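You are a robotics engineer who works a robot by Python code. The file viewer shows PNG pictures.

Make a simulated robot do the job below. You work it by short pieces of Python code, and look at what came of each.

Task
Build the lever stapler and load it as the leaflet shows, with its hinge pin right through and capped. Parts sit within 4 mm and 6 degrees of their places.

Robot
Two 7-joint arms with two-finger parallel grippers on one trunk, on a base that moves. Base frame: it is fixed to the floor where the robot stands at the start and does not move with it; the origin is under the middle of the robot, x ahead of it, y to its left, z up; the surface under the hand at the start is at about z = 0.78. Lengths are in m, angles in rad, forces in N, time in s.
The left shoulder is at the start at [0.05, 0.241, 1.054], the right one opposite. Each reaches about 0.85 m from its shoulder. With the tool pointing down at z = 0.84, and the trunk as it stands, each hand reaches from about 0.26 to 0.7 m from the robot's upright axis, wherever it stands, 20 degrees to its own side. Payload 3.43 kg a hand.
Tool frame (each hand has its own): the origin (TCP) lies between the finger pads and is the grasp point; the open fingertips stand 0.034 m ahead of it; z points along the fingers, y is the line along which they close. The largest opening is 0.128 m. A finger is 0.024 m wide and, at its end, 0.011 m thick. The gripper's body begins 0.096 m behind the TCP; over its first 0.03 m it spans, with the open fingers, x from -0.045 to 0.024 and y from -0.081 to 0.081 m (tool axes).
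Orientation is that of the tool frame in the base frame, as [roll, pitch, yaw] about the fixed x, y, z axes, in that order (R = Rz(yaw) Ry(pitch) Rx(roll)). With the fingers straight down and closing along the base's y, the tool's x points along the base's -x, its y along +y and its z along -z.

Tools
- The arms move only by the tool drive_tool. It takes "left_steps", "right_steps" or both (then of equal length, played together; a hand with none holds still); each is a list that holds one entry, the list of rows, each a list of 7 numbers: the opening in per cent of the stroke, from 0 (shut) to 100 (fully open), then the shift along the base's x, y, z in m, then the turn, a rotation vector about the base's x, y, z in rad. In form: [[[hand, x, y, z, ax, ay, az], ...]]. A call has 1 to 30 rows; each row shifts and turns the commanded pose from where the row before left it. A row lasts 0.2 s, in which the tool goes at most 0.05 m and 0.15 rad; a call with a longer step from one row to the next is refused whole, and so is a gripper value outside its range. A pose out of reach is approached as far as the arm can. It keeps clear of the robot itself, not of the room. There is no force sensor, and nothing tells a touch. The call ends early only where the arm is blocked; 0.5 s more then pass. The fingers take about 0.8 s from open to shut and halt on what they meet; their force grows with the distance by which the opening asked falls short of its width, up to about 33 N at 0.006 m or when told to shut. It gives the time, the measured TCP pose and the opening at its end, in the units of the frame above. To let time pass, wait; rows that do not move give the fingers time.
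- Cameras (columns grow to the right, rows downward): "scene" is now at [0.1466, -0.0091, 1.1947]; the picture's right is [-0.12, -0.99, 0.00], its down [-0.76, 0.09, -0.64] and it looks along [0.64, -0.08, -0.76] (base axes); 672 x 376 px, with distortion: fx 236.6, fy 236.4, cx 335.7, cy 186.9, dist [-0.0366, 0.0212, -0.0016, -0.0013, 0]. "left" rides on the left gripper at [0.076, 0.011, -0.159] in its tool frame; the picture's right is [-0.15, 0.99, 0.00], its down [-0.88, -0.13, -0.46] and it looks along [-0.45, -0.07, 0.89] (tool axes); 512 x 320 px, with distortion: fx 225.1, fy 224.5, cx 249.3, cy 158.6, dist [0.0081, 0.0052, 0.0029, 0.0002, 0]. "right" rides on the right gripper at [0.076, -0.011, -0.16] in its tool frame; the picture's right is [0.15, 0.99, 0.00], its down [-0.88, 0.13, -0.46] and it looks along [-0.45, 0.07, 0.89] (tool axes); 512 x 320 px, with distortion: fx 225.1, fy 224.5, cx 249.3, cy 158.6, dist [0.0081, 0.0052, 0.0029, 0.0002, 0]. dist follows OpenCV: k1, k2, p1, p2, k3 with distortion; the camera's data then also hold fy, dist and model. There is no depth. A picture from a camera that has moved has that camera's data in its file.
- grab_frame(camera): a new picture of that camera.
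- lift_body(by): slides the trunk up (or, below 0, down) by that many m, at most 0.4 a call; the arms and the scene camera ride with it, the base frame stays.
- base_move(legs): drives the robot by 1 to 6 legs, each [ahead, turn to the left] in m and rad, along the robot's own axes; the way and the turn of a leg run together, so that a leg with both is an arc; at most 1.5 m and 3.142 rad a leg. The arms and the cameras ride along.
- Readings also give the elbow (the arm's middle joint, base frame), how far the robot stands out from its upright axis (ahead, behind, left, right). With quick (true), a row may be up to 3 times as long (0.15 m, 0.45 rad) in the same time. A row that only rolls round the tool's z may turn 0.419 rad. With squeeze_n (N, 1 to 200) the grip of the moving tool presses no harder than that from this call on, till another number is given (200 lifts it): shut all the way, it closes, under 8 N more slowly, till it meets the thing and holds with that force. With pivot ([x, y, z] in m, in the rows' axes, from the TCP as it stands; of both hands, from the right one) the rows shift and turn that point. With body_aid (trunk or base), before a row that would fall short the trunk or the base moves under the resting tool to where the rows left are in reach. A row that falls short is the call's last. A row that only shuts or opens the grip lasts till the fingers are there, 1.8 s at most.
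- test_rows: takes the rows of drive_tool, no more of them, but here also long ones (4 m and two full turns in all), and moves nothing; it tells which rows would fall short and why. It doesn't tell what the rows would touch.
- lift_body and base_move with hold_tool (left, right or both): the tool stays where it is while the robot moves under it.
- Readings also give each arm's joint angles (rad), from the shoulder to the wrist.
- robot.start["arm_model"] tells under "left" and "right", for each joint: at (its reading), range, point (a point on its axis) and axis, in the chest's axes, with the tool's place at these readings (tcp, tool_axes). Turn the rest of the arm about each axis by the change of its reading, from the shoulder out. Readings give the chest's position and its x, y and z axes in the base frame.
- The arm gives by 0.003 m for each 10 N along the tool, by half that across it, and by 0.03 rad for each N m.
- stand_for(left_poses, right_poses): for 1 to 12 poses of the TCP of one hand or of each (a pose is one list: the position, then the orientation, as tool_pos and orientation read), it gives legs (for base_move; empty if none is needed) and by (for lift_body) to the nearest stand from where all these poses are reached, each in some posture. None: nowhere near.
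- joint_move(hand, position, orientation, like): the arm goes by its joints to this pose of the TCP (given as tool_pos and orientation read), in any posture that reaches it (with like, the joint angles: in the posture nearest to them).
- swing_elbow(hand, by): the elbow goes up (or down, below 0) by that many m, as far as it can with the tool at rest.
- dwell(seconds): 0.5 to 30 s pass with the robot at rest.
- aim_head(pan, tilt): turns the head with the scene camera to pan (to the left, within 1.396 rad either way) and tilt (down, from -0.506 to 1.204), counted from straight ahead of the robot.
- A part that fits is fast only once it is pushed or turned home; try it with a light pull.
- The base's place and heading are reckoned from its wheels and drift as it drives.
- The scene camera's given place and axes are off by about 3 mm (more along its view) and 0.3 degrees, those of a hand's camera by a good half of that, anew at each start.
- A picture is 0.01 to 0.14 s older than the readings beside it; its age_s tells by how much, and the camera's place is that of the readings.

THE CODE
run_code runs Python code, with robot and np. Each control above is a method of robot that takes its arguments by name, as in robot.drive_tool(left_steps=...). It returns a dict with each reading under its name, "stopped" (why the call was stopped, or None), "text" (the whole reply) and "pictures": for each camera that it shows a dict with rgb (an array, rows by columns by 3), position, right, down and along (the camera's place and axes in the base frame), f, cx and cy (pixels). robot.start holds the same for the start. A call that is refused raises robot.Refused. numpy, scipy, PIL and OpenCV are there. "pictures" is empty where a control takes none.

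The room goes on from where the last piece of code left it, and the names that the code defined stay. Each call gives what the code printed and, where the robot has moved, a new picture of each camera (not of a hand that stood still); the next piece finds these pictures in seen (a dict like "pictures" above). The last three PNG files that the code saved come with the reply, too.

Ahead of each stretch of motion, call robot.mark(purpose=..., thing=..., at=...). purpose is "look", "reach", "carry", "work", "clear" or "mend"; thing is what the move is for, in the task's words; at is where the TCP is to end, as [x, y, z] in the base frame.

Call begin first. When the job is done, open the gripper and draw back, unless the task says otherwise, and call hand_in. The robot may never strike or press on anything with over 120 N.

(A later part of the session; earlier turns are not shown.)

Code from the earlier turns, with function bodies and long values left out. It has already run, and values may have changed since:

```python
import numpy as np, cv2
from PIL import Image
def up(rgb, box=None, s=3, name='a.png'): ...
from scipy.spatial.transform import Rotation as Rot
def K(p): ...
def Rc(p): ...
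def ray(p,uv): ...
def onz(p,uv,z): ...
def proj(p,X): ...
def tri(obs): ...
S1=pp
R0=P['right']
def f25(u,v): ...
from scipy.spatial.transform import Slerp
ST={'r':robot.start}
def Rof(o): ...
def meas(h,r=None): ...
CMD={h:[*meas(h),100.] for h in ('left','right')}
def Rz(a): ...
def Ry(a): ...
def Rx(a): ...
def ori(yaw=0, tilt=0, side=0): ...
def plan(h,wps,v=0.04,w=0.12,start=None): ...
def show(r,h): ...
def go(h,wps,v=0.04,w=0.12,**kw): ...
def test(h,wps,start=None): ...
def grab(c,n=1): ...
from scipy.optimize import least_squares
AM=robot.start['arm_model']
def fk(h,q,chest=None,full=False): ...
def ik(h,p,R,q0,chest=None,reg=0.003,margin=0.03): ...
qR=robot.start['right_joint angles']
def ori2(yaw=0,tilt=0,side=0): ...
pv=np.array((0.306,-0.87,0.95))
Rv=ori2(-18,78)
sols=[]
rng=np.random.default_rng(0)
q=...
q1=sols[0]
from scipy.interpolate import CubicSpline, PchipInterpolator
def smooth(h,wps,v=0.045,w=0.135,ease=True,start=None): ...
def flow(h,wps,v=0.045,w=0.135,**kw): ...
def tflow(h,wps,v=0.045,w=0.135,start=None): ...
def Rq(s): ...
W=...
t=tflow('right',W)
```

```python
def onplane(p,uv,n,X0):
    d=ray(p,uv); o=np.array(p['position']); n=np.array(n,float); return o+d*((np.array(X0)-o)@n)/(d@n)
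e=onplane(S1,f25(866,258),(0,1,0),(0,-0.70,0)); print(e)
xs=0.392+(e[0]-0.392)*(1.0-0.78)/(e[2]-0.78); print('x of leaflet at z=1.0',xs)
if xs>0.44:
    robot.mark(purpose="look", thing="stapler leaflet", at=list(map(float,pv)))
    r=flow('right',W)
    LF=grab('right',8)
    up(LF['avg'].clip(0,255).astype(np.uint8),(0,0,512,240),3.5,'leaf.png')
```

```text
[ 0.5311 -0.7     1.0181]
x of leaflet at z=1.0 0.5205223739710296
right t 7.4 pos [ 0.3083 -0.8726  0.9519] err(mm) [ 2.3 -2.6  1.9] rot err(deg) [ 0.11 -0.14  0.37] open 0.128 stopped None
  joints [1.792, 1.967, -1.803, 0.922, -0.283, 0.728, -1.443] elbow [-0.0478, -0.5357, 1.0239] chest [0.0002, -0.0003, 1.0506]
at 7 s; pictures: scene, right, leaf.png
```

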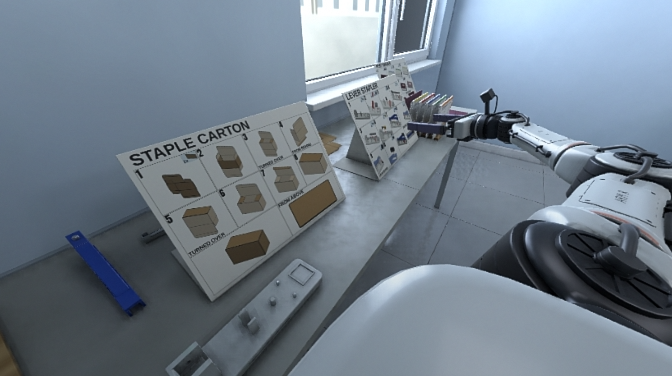

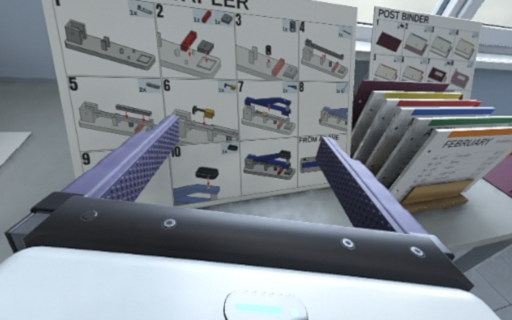

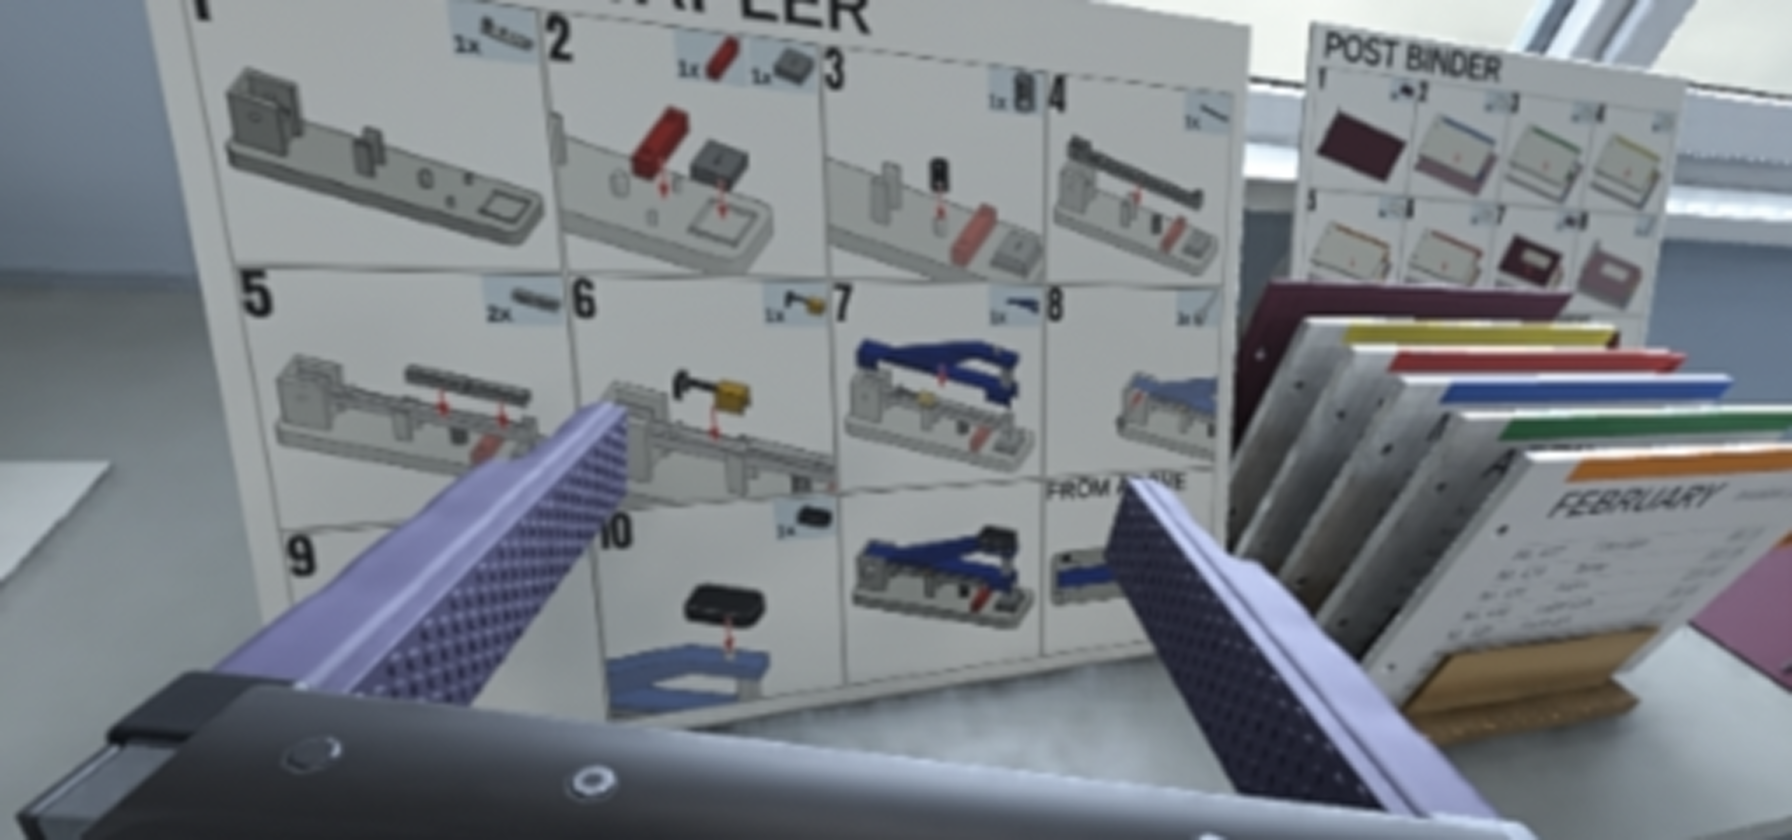

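```python
def sharp(img,sig=0.9,k=0.02):
    img=img.astype(np.float32); H,Wd=img.shape[:2]; pad=16
    im=cv2.copyMakeBorder(img,pad,pad,pad,pad,cv2.BORDER_REFLECT)
    fy=np.fft.fftfreq(im.shape[0])[:,None];fx=np.fft.fftfreq(im.shape[1])[None,:]
    G=np.exp(-2*np.pi**2*sig**2*(fx**2+fy**2)); Wn=G/(G*G+k)*(1+k)
    out=np.stack([np.fft.ifft2(np.fft.fft2(im[...,c])*Wn).real for c in range(3)],-1)
    return out[pad:-pad,pad:-pad]
def zoom(img,box,s,name,gain=1.0,gamma=1.0):
    im=img[box[1]:box[3],box[0]:box[2]].astype(np.float32)
    im=cv2.resize(im,None,fx=s,fy=s,interpolation=cv2.INTER_LANCZOS4)
    im=(255*(np.clip(im*gain,0,255)/255)**gamma).astype(np.uint8)
    Image.fromarray(im).save(name); return im
LF=grab('right',24)
sh=sharp(LF['avg'],0.85,0.01)
zoom(sh,(150,0,360,85),8,'a.png',1.4)
zoom(sh,(65,75,245,150),9,'b.png',1.4)
zoom(sh,(170,75,360,210),8,'c.png',1.4)
```

```text
at 7 s; pictures: a.png, b.png, c.png
```

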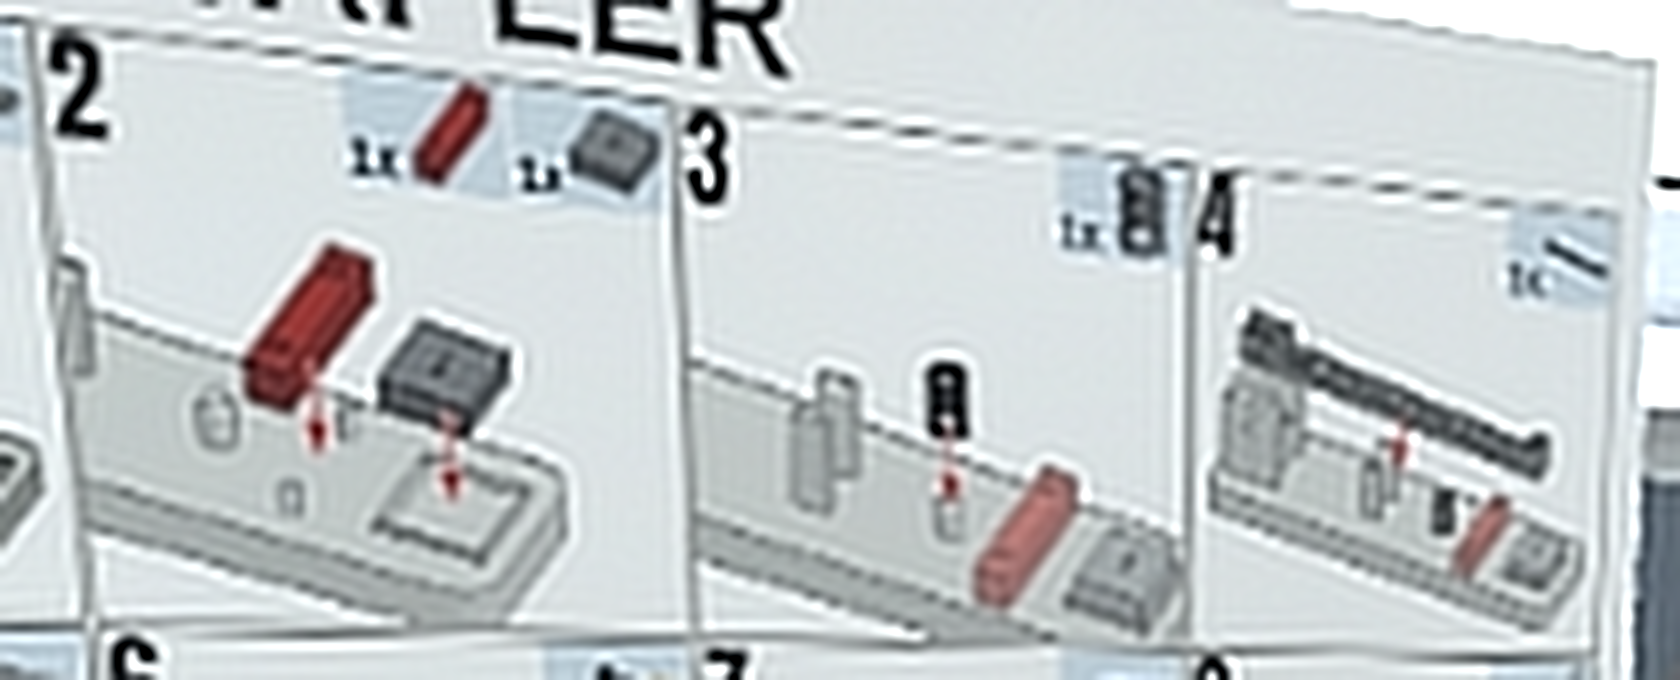

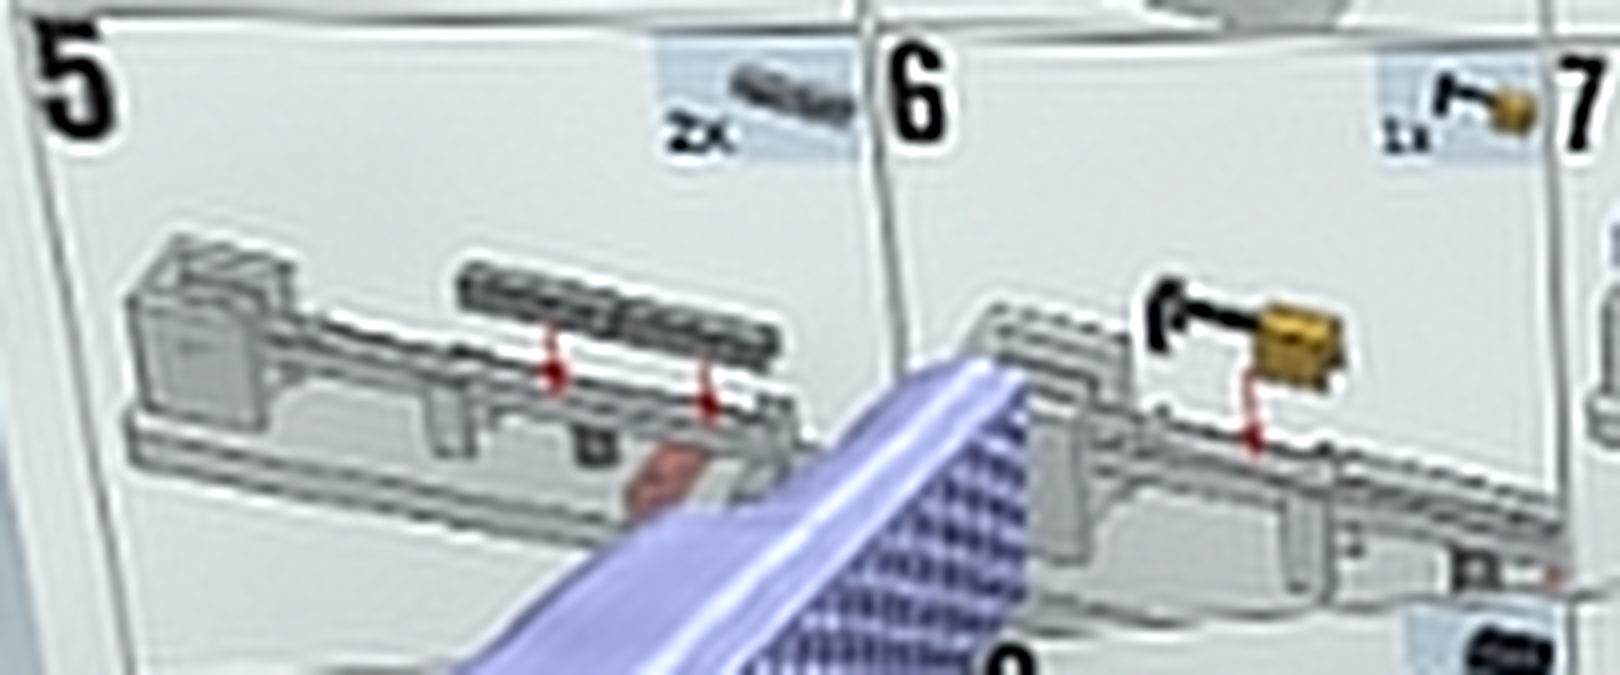

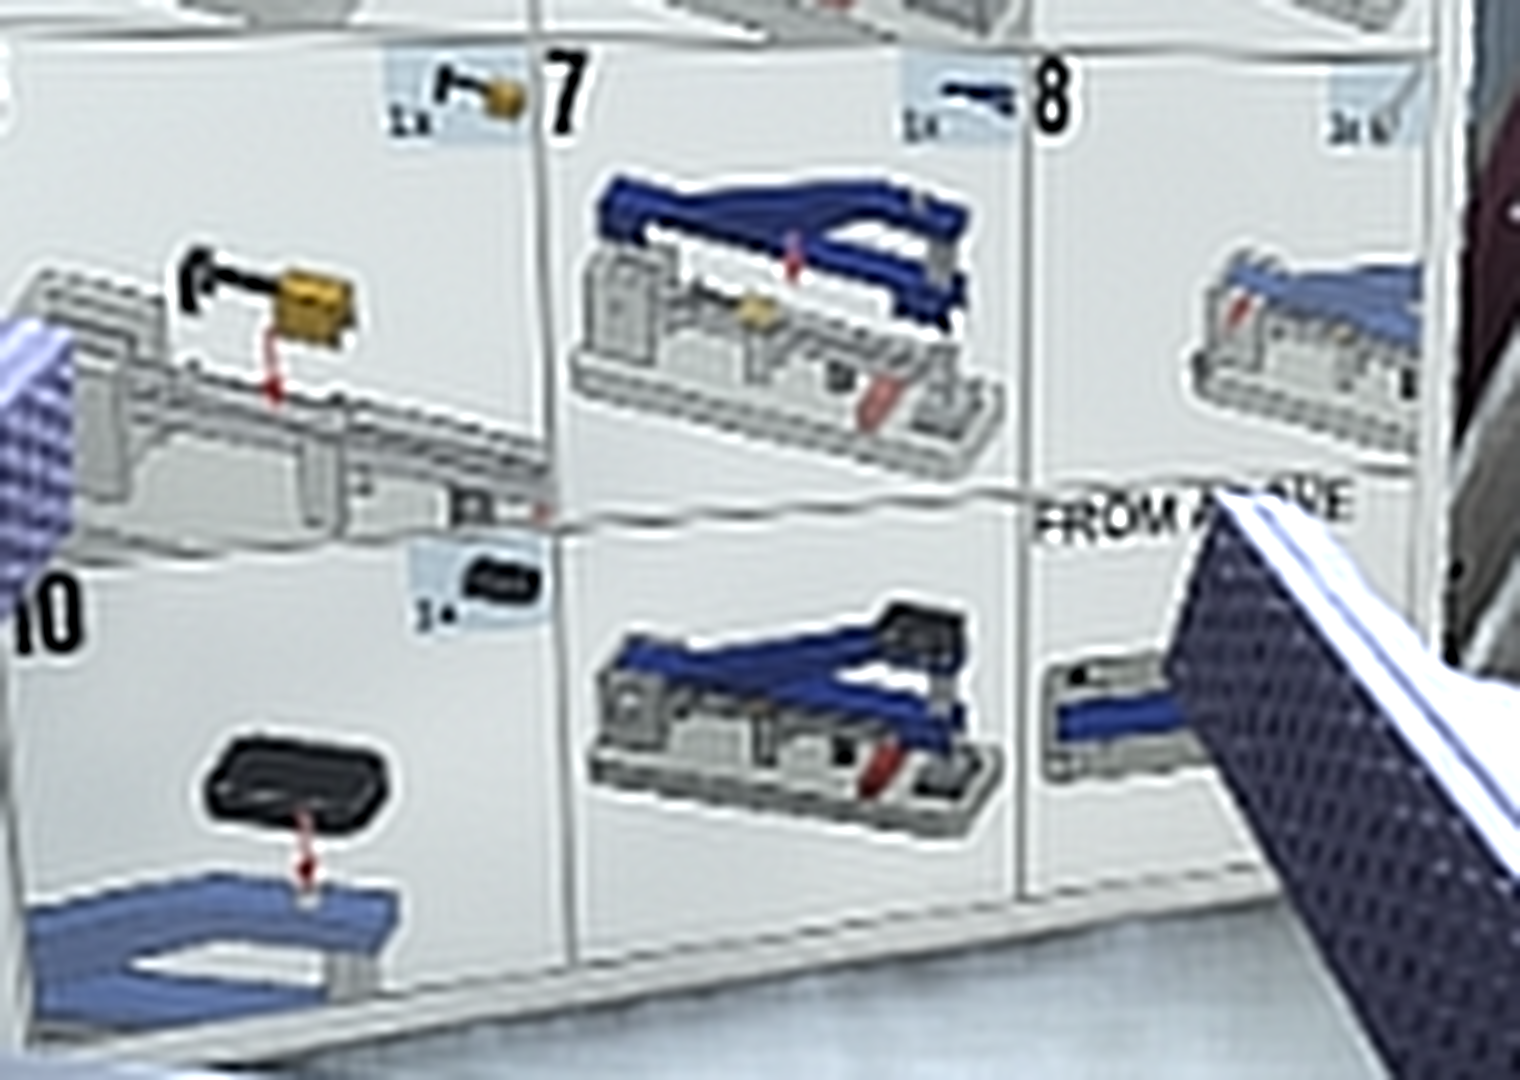

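```python
pv2=np.array((0.315,-0.89,0.865)); Rv2=ori2(-16,62)
t=tflow('right',[(pv2,Rv2,100)])
if 'every row' in t['text']:
    robot.mark(purpose="look", thing="stapler leaflet", at=list(map(float,pv2)))
    r=flow('right',[(pv2,Rv2,100)])
    LF2=grab('right',24); sh2=sharp(LF2['avg'],0.8,0.02)
    zoom(sh2,(0,0,420,170),4,'a.png',1.2)
```

```text
3 rows
every row is in reach
right t 8.4 pos [ 0.3136 -0.8927  0.8654] err(mm) [-1.4 -2.7  0.4] rot err(deg) [-0.08 -0.33  0.22] open 0.128 stopped None
  joints [1.836, 1.686, -2.25, 0.48, -0.086, 0.934, -1.48] elbow [0.0362, -0.5487, 1.0325] chest [0.0, -0.0003, 1.0506]
at 8 s; pictures: scene, right, a.png
```

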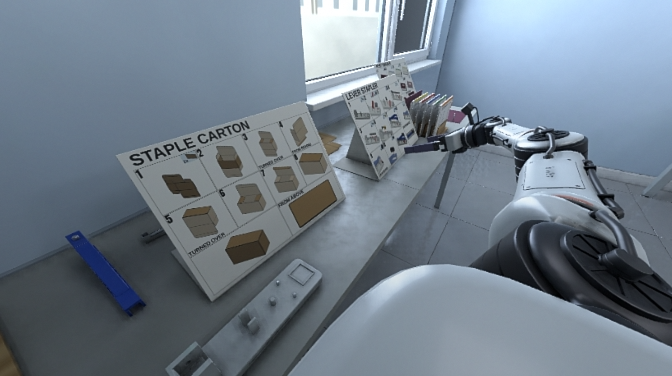

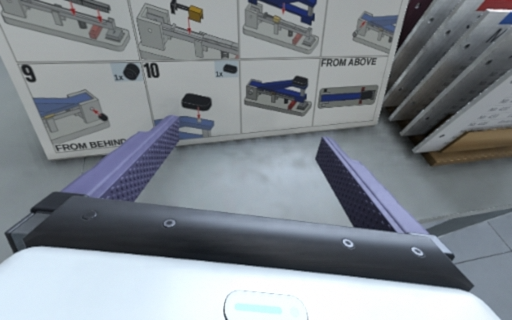

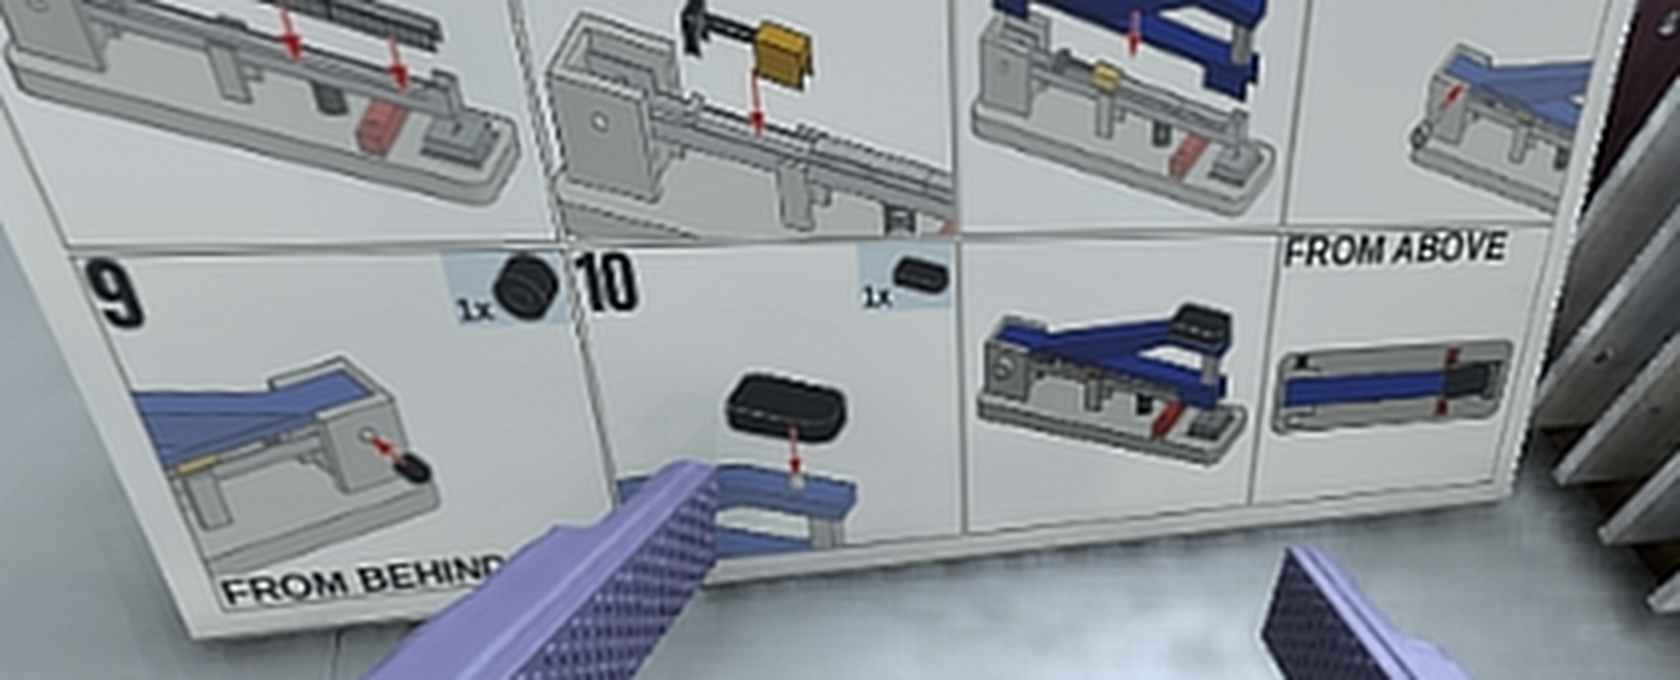

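```python
sh2=sharp(LF2['avg'],0.7,0.03)
zoom(sh2,(0,0,245,65),7,'a.png',1.3)
zoom(sh2,(235,0,400,125),10,'b.png',1.3,0.8)
zoom(sh2,(15,58,245,155),7,'c.png',1.3,0.7)
```

```text
at 8 s; pictures: a.png, b.png, c.png
```

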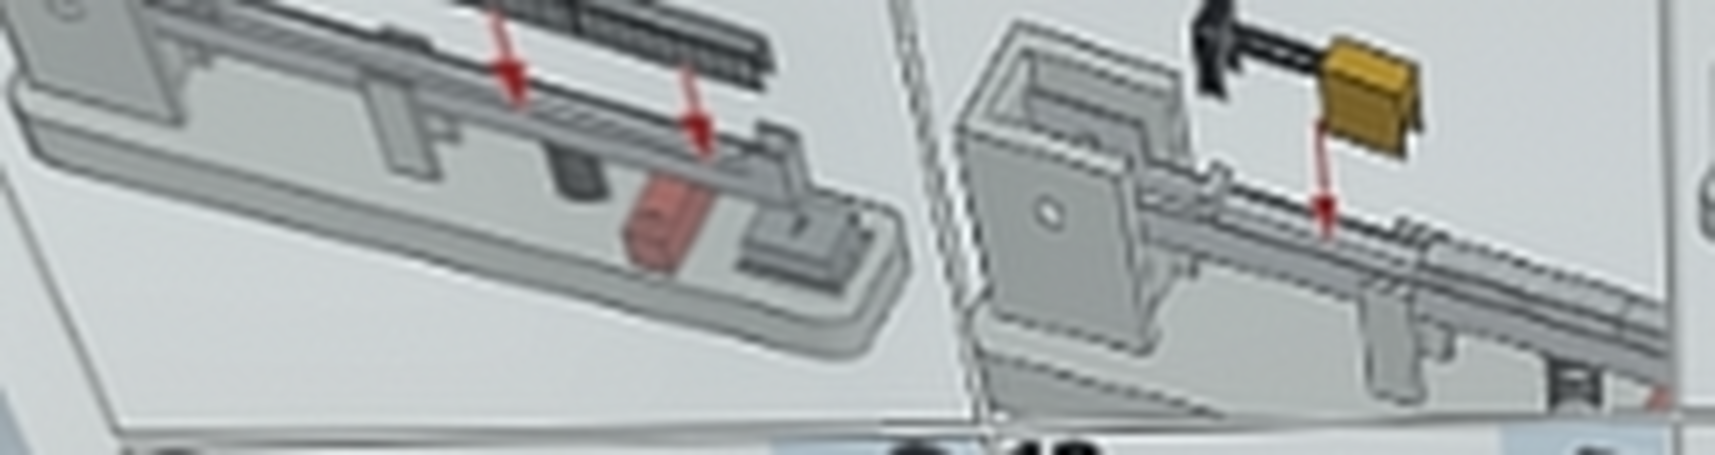

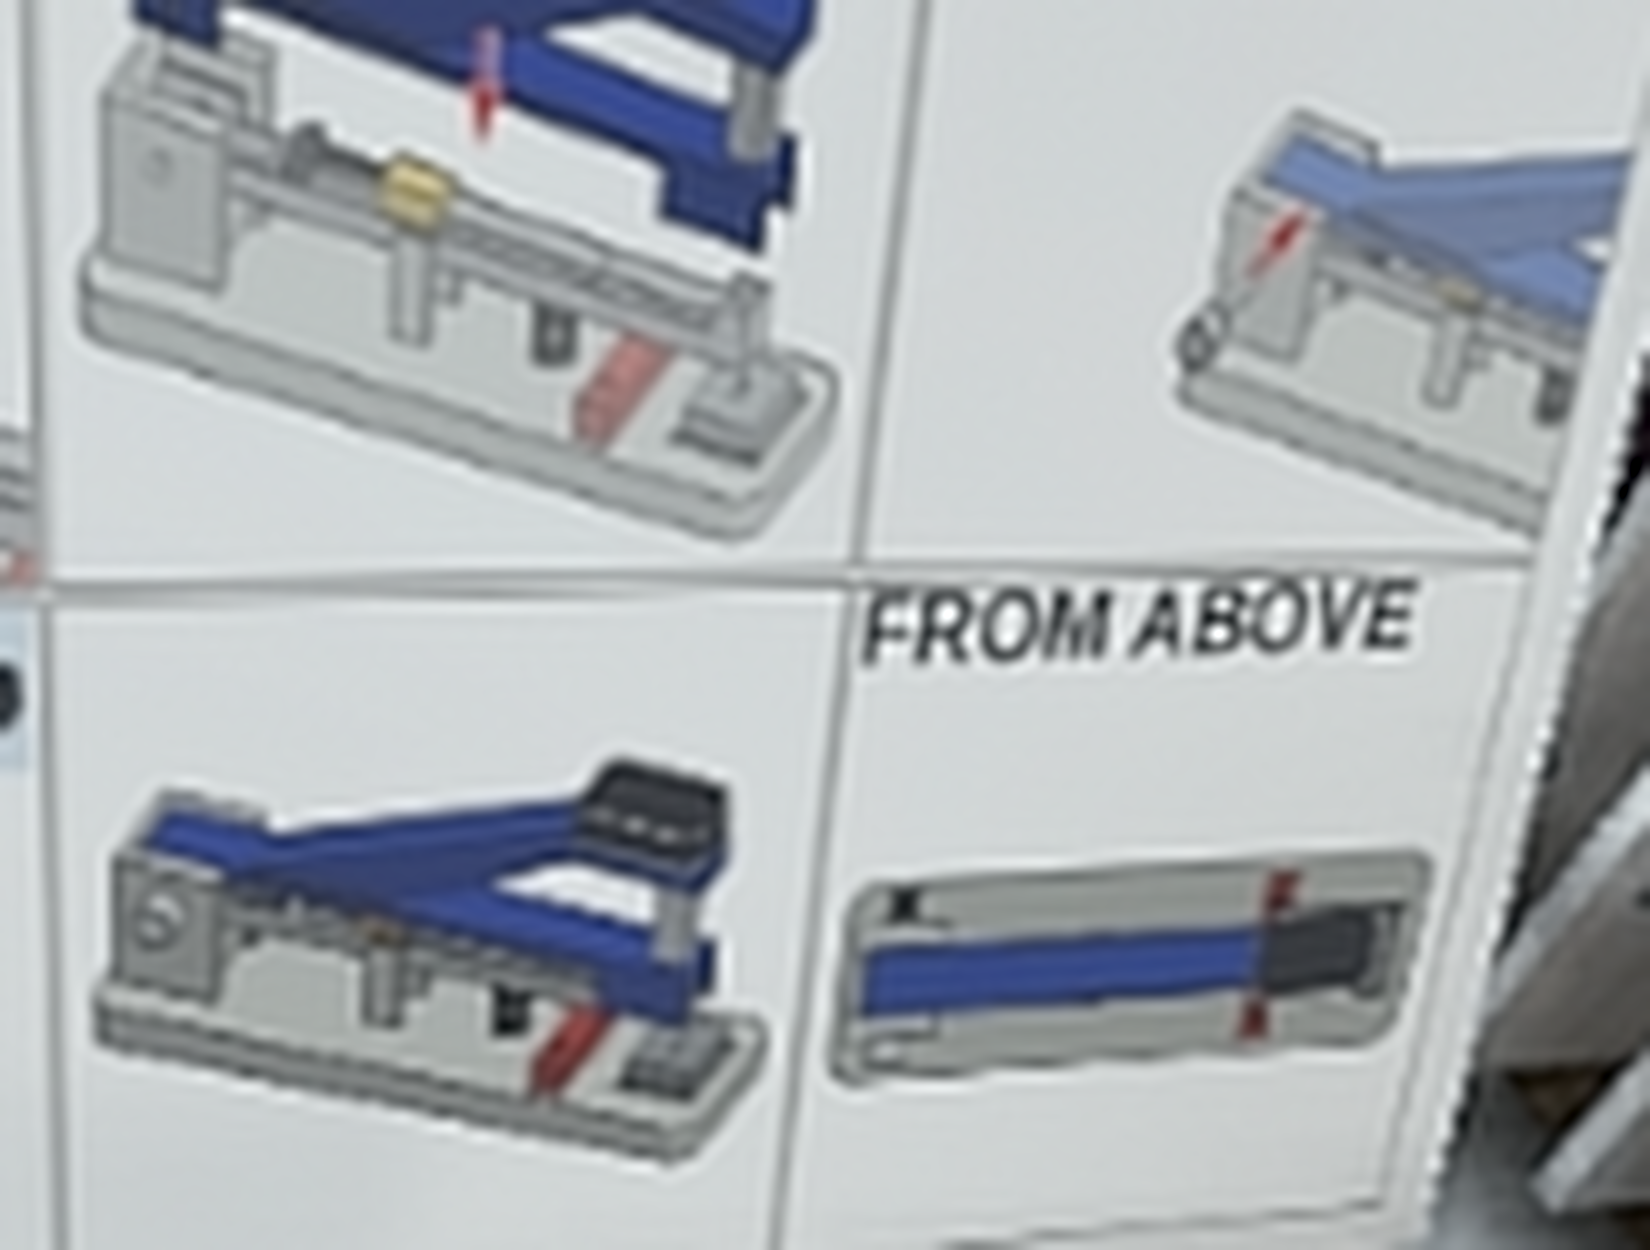

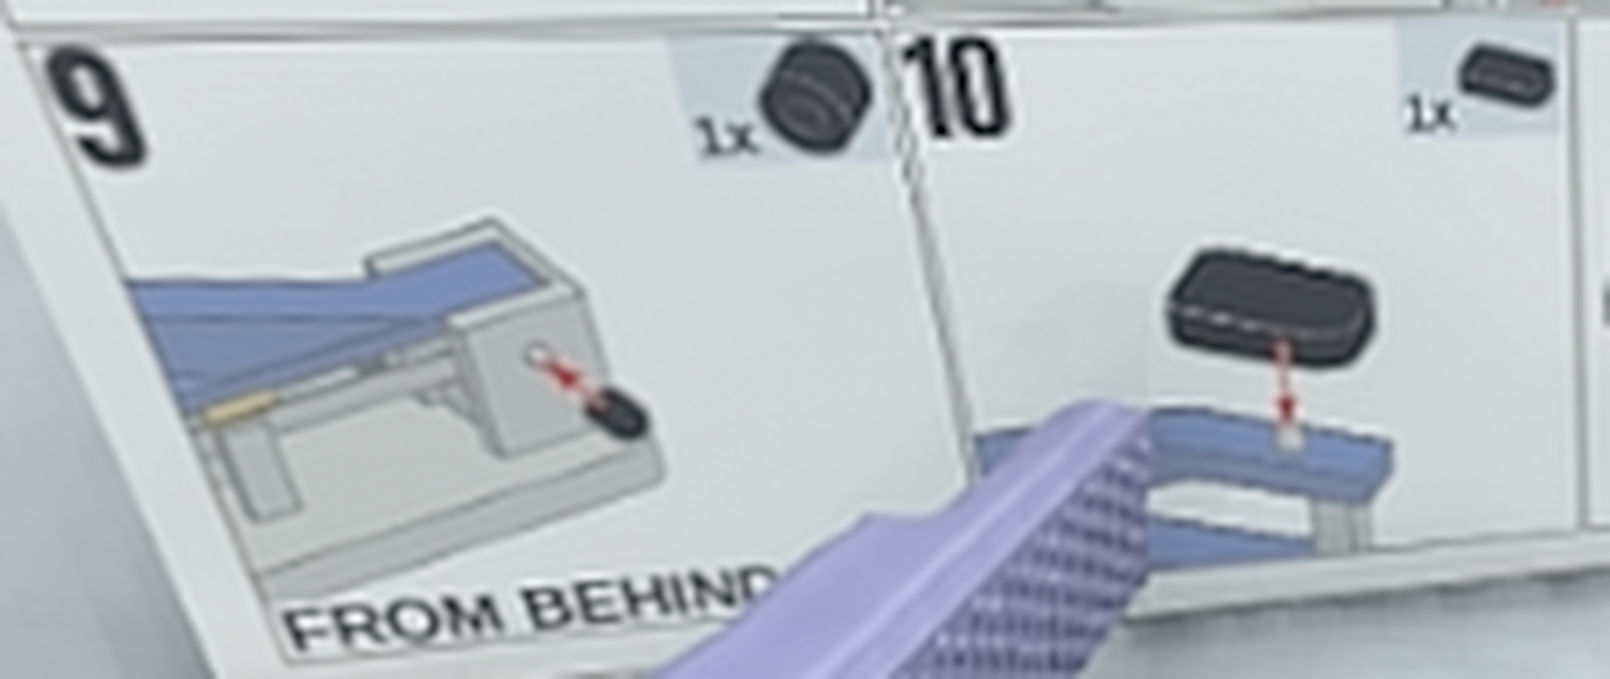

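```python
robot.mark(purpose="look", thing="stapler parts", at=list(map(float,pv2)))
r=robot.aim_head(pan=-0.1, tilt=0.85); ST['r']=r
S2=grab('scene',24)
s2=sharp(S2['avg'],0.6,0.05)
zoom(s2,(170,80,400,230),7,'a.png',1.5,0.8)
zoom(s2,(320,200,500,285),9,'b.png',1.5,0.9)
print(S2['position'])
```

```text
[ 0.1479 -0.0077  1.1924]
at 10 s; pictures: scene, a.png, b.png
```

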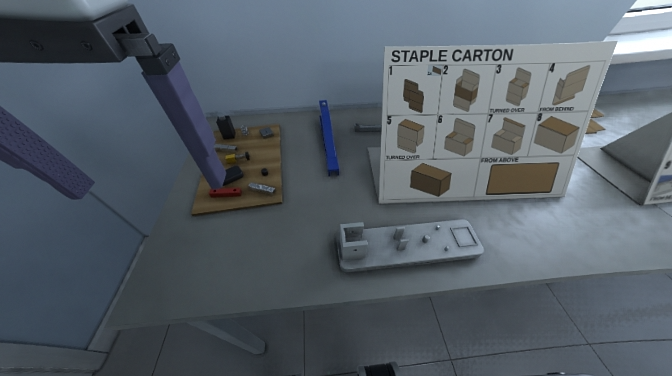

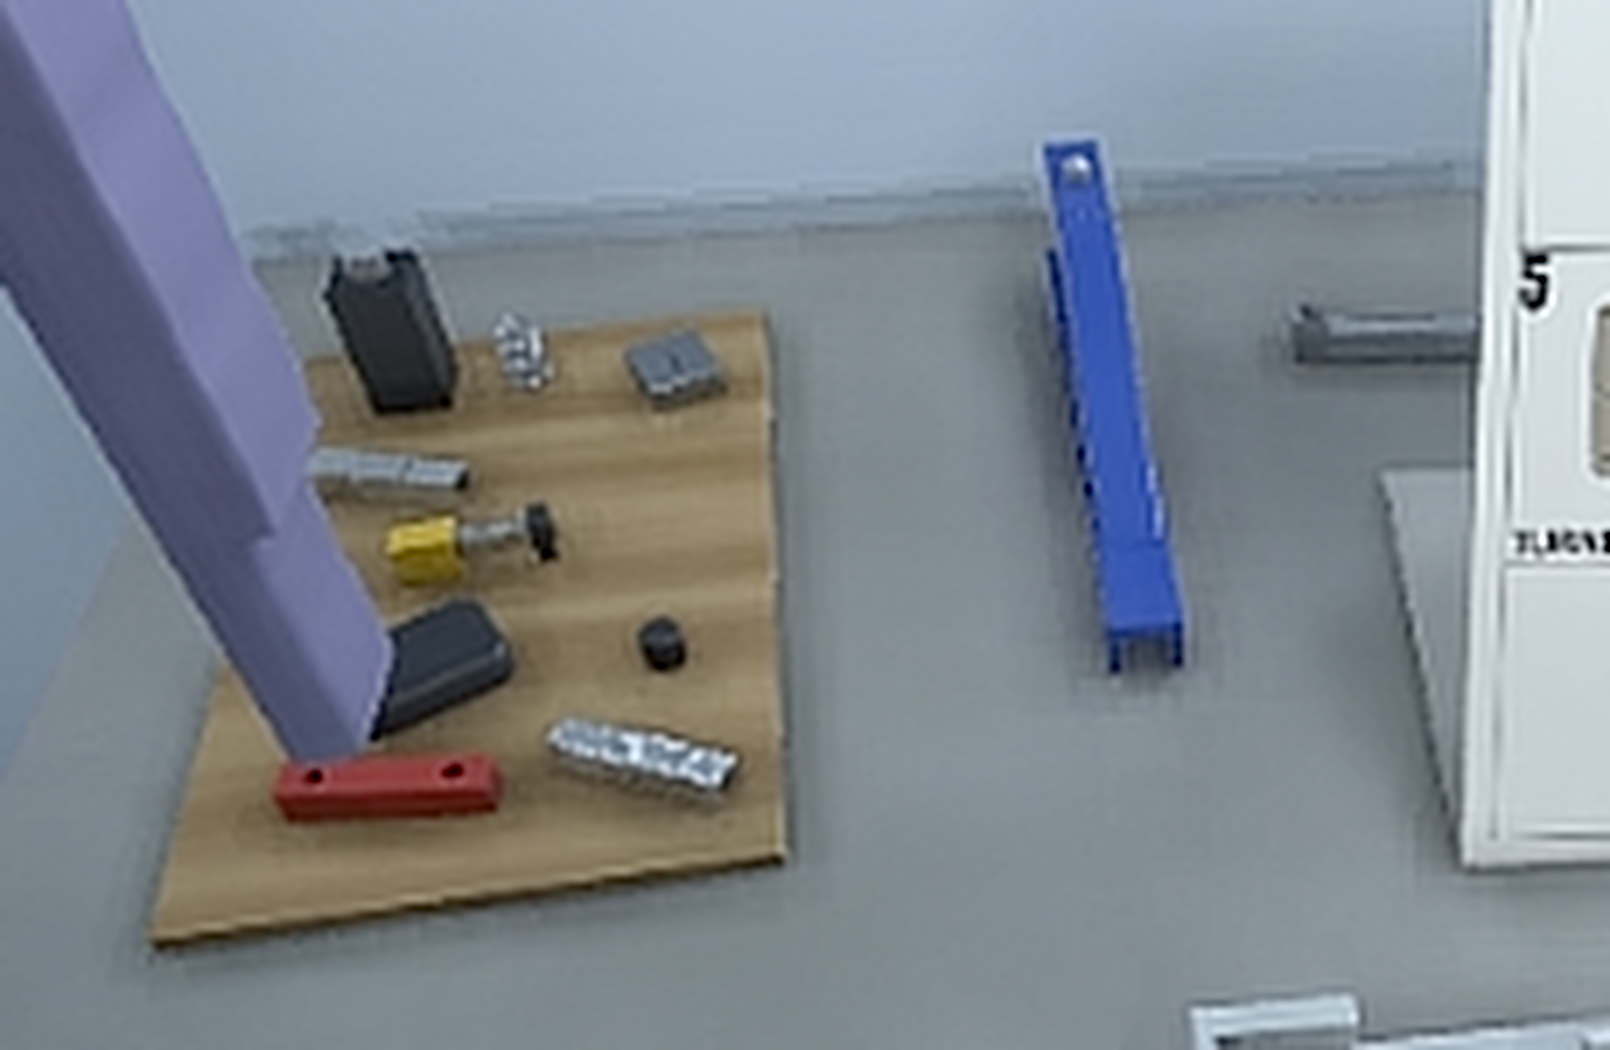

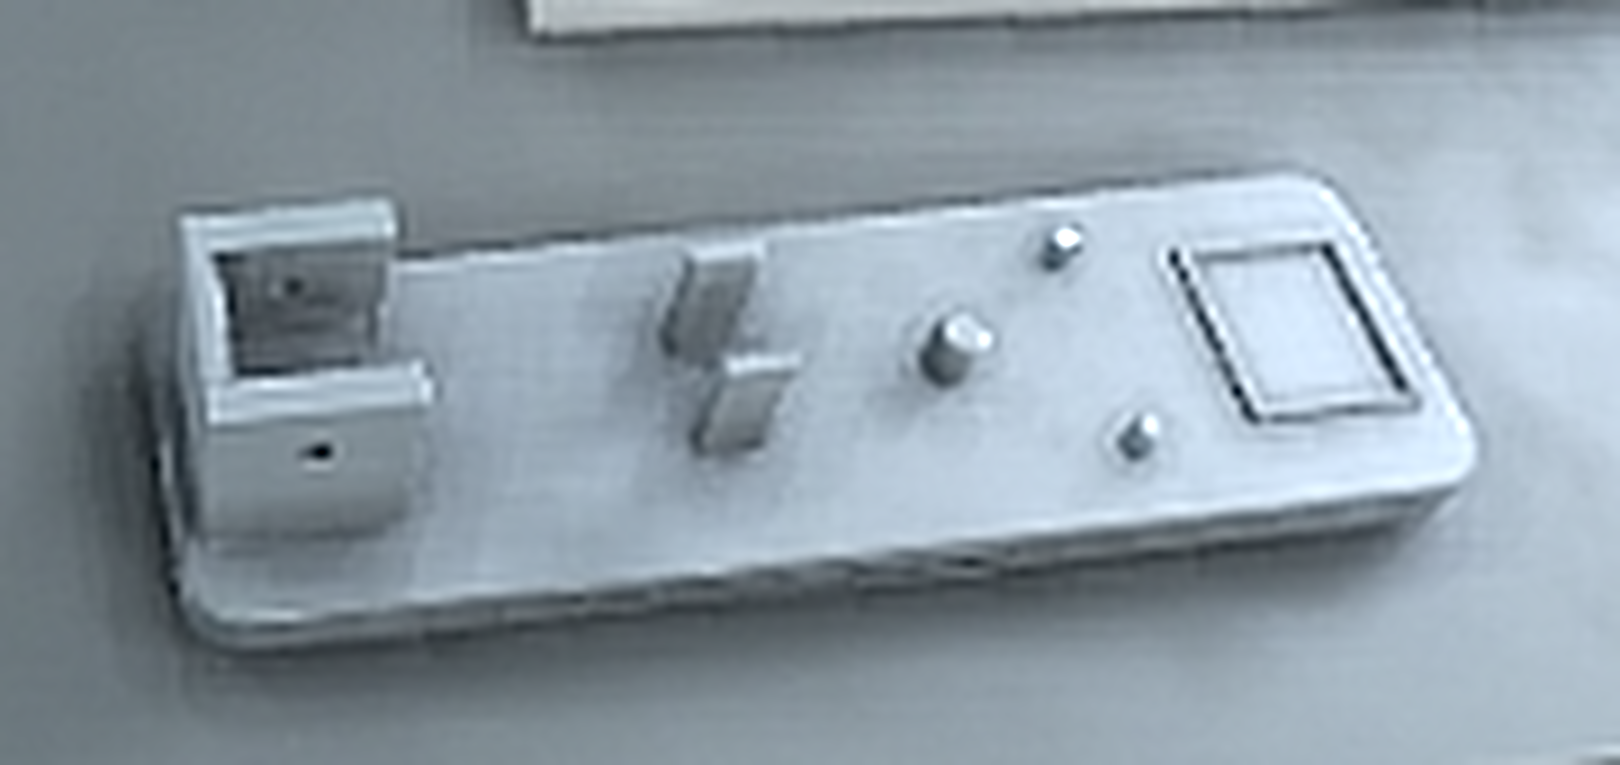

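```python
L1=grab('left',24)
l1=sharp(L1['avg'],0.6,0.05)
zoom(l1,(0,85,160,160),10,'a.png',1.4,0.9)
zoom(l1,(155,140,325,220),10,'b.png',1.5,0.8)
zoom(sharp(R0['rgb'],0.8,0.08),(140,80,295,155),10,'c.png',1.2,0.9)
print(L1['position'])
```

```text
[0.2578 0.1758 1.1995]
at 10 s; pictures: a.png, b.png, c.png
```

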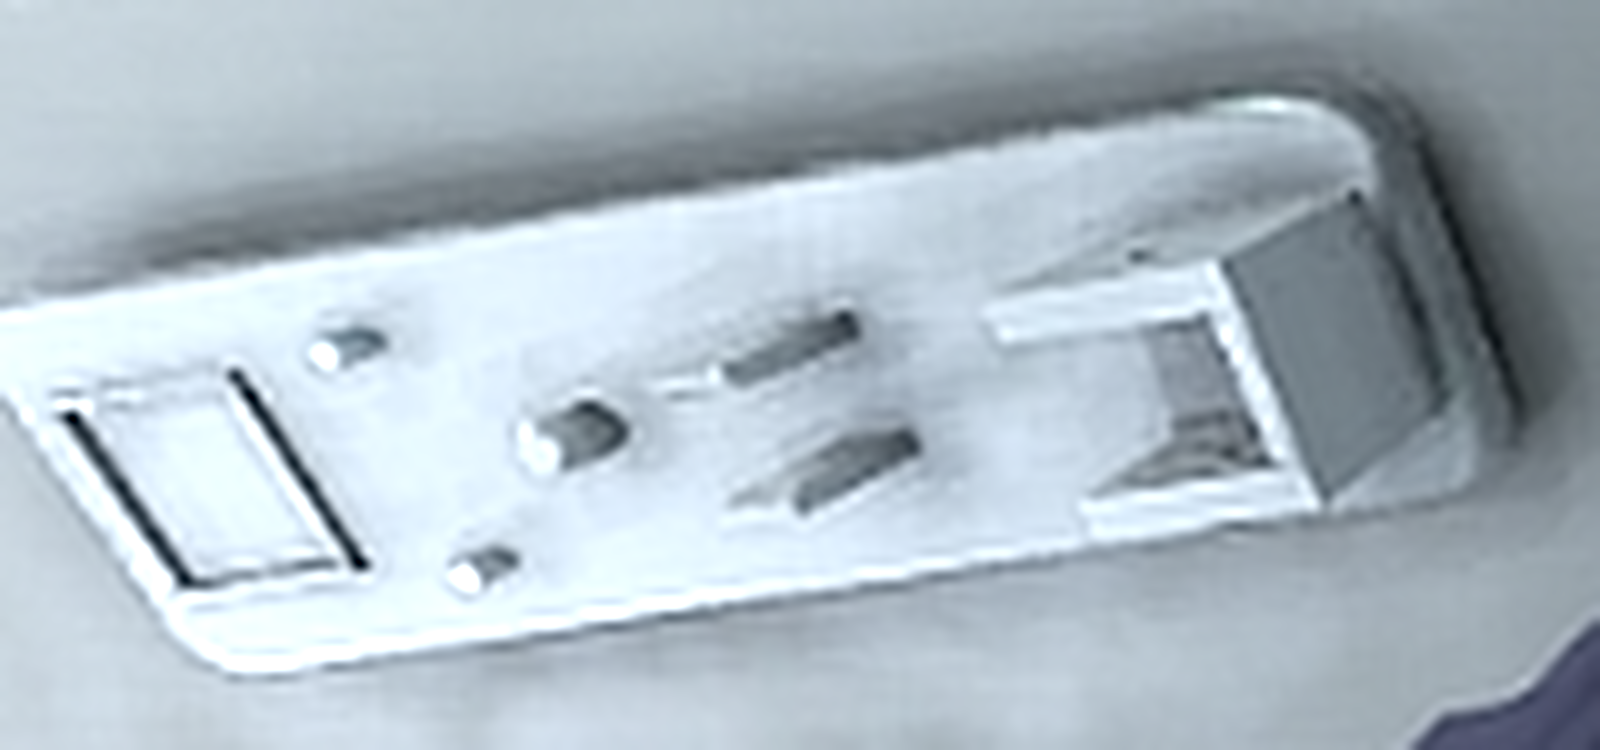

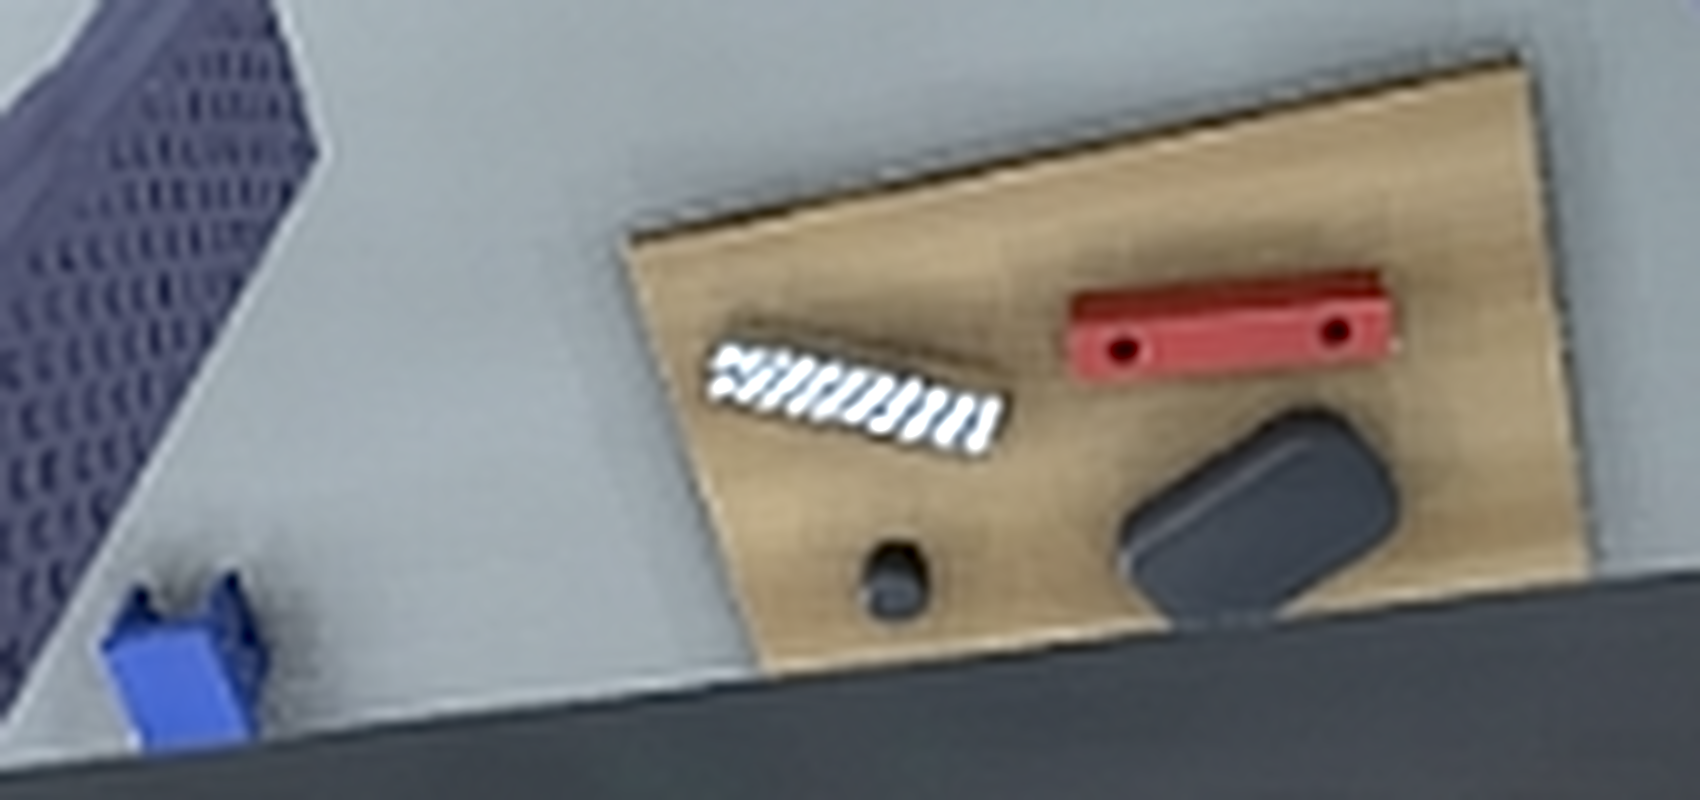

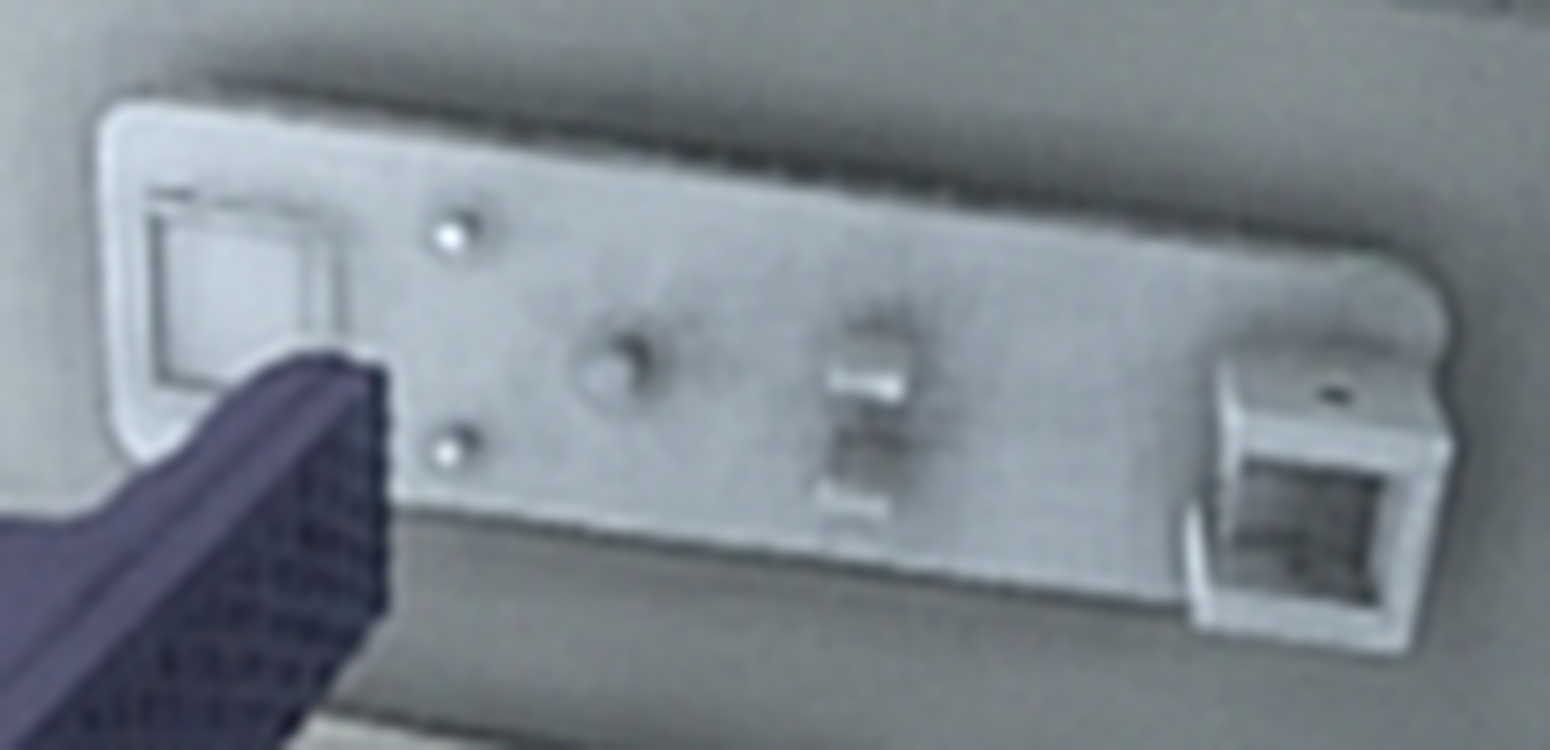

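```python
def Z(box,s): return lambda u,v:(box[0]+(u+0.5)/s-0.5,box[1]+(v+0.5)/s-0.5)
sa=Z((170,80),7);sb=Z((320,200),9);la=Z((0,85),10);lb=Z((155,140),10);rc=Z((140,80),10)
F=dict(
 pegN=[(S2,sb(1146,425)),(L1,la(322,355)),(R0,rc(450,235))],
 pegF=[(S2,sb(1067,238)),(L1,la(463,575)),(R0,rc(447,451))],
 post=[(S2,sb(968,330)),(L1,la(535,445)),(R0,rc(608,375))],
 blk_bn=[(S2,sb(208,422)),(L1,la(1218,260)),(R0,rc(1452,437))],
 blk_bf=[(S2,sb(181,217)),(L1,la(1325,505)),(R0,rc(1410,655))],
 blk_fn=[(S2,sb(432,402)),(L1,la(983,300)),(R0,rc(1225,410))],
 blk_ff=[(S2,sb(391,200)),(L1,la(1097,545)),(R0,rc(1195,630))],
 holeN=[(S2,sb(318,452)),(L1,la(1138,255)),(R0,rc(1335,394))],
 gN=[(S2,sb(763,365)),(L1,la(685,385)),(R0,rc(865,383))],
 gF=[(S2,sb(728,252)),(L1,la(765,510)),(R0,rc(853,503))],
 red1=[(S2,sa(453,770)),(L1,lb(1124,348))],
 red2=[(S2,sa(315,777)),(L1,lb(1336,331))],
 b_nl=[(S2,sa(153,940)),(L1,lb(1527,68))],
 b_nr=[(S2,sa(787,852)),(L1,lb(625,250))],
 cap=[(S2,sa(660,634)),(L1,lb(895,594))],
 lev1=[(S2,sa(1107,629)),(L1,lb(212,622))],
 lev2=[(S2,sa(1182,620)),(L1,lb(105,645))],
)
for n,o in F.items(): print(n,*tri(o))
```

```text
pegN [ 0.3258 -0.23    0.8021] [array([ 0.99, -0.12]), array([0.76, 0.99]), array([ 0.75, -0.82])]
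pegF [ 0.37   -0.2301  0.8018] [array([0.61, 0.03]), array([0.4 , 1.11]), array([ 0.6 , -0.87])]
post [ 0.3469 -0.1975  0.8081] [array([0.57, 0.24]), array([0.37, 1.55]), array([ 0.66, -1.06])]
blk_bn [ 0.324  -0.0383  0.8459] [array([ 1.2 , -0.16]), array([0.7 , 1.04]), array([ 1.  , -0.84])]
blk_bf [ 0.3666 -0.0375  0.8467] [array([ 0.72, -0.09]), array([0.43, 1.33]), array([ 0.76, -1.12])]
blk_fn [ 0.3256 -0.0796  0.8431] [array([ 1.32, -0.33]), array([0.88, 1.12]), array([ 1.06, -1.04])]
blk_ff [ 0.3681 -0.0786  0.8451] [array([ 0.8 , -0.42]), array([0.6 , 1.08]), array([ 0.73, -1.21])]
holeN [ 0.3234 -0.0589  0.8322] [array([ 1.19, -0.38]), array([0.74, 0.69]), array([ 0.89, -0.74])]
gN [ 0.3347 -0.1464  0.8283] [array([ 0.77, -0.55]), array([0.74, 0.84]), array([ 0.63, -1.12])]
gF [ 0.3593 -0.1463  0.8273] [array([0.54, 0.12]), array([0.35, 1.37]), array([ 0.63, -1.01])]
red1 [0.4971 0.1768 0.8086] [array([-0.16,  0.3 ]), array([-0.13,  0.33])]
red2 [0.5002 0.2198 0.8068] [array([-0.13,  0.23]), array([-0.1 ,  0.26])]
b_nl [0.4555 0.2635 0.7892] [array([-0.17,  0.24]), array([-0.12,  0.26])]
b_nr [0.4704 0.0769 0.7894] [array([-0.16,  0.34]), array([-0.14,  0.36])]
cap [0.5549 0.1207 0.8045] [array([-0.18,  0.43]), array([-0.17,  0.48])]
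lev1 [ 0.5397 -0.0274  0.8067] [array([-0.24,  0.65]), array([-0.31,  0.71])]
lev2 [ 0.5429 -0.0528  0.8055] [array([-0.21,  0.57]), array([-0.28,  0.62])]
at 10 s; pictures: none, as the robot has not moved
```

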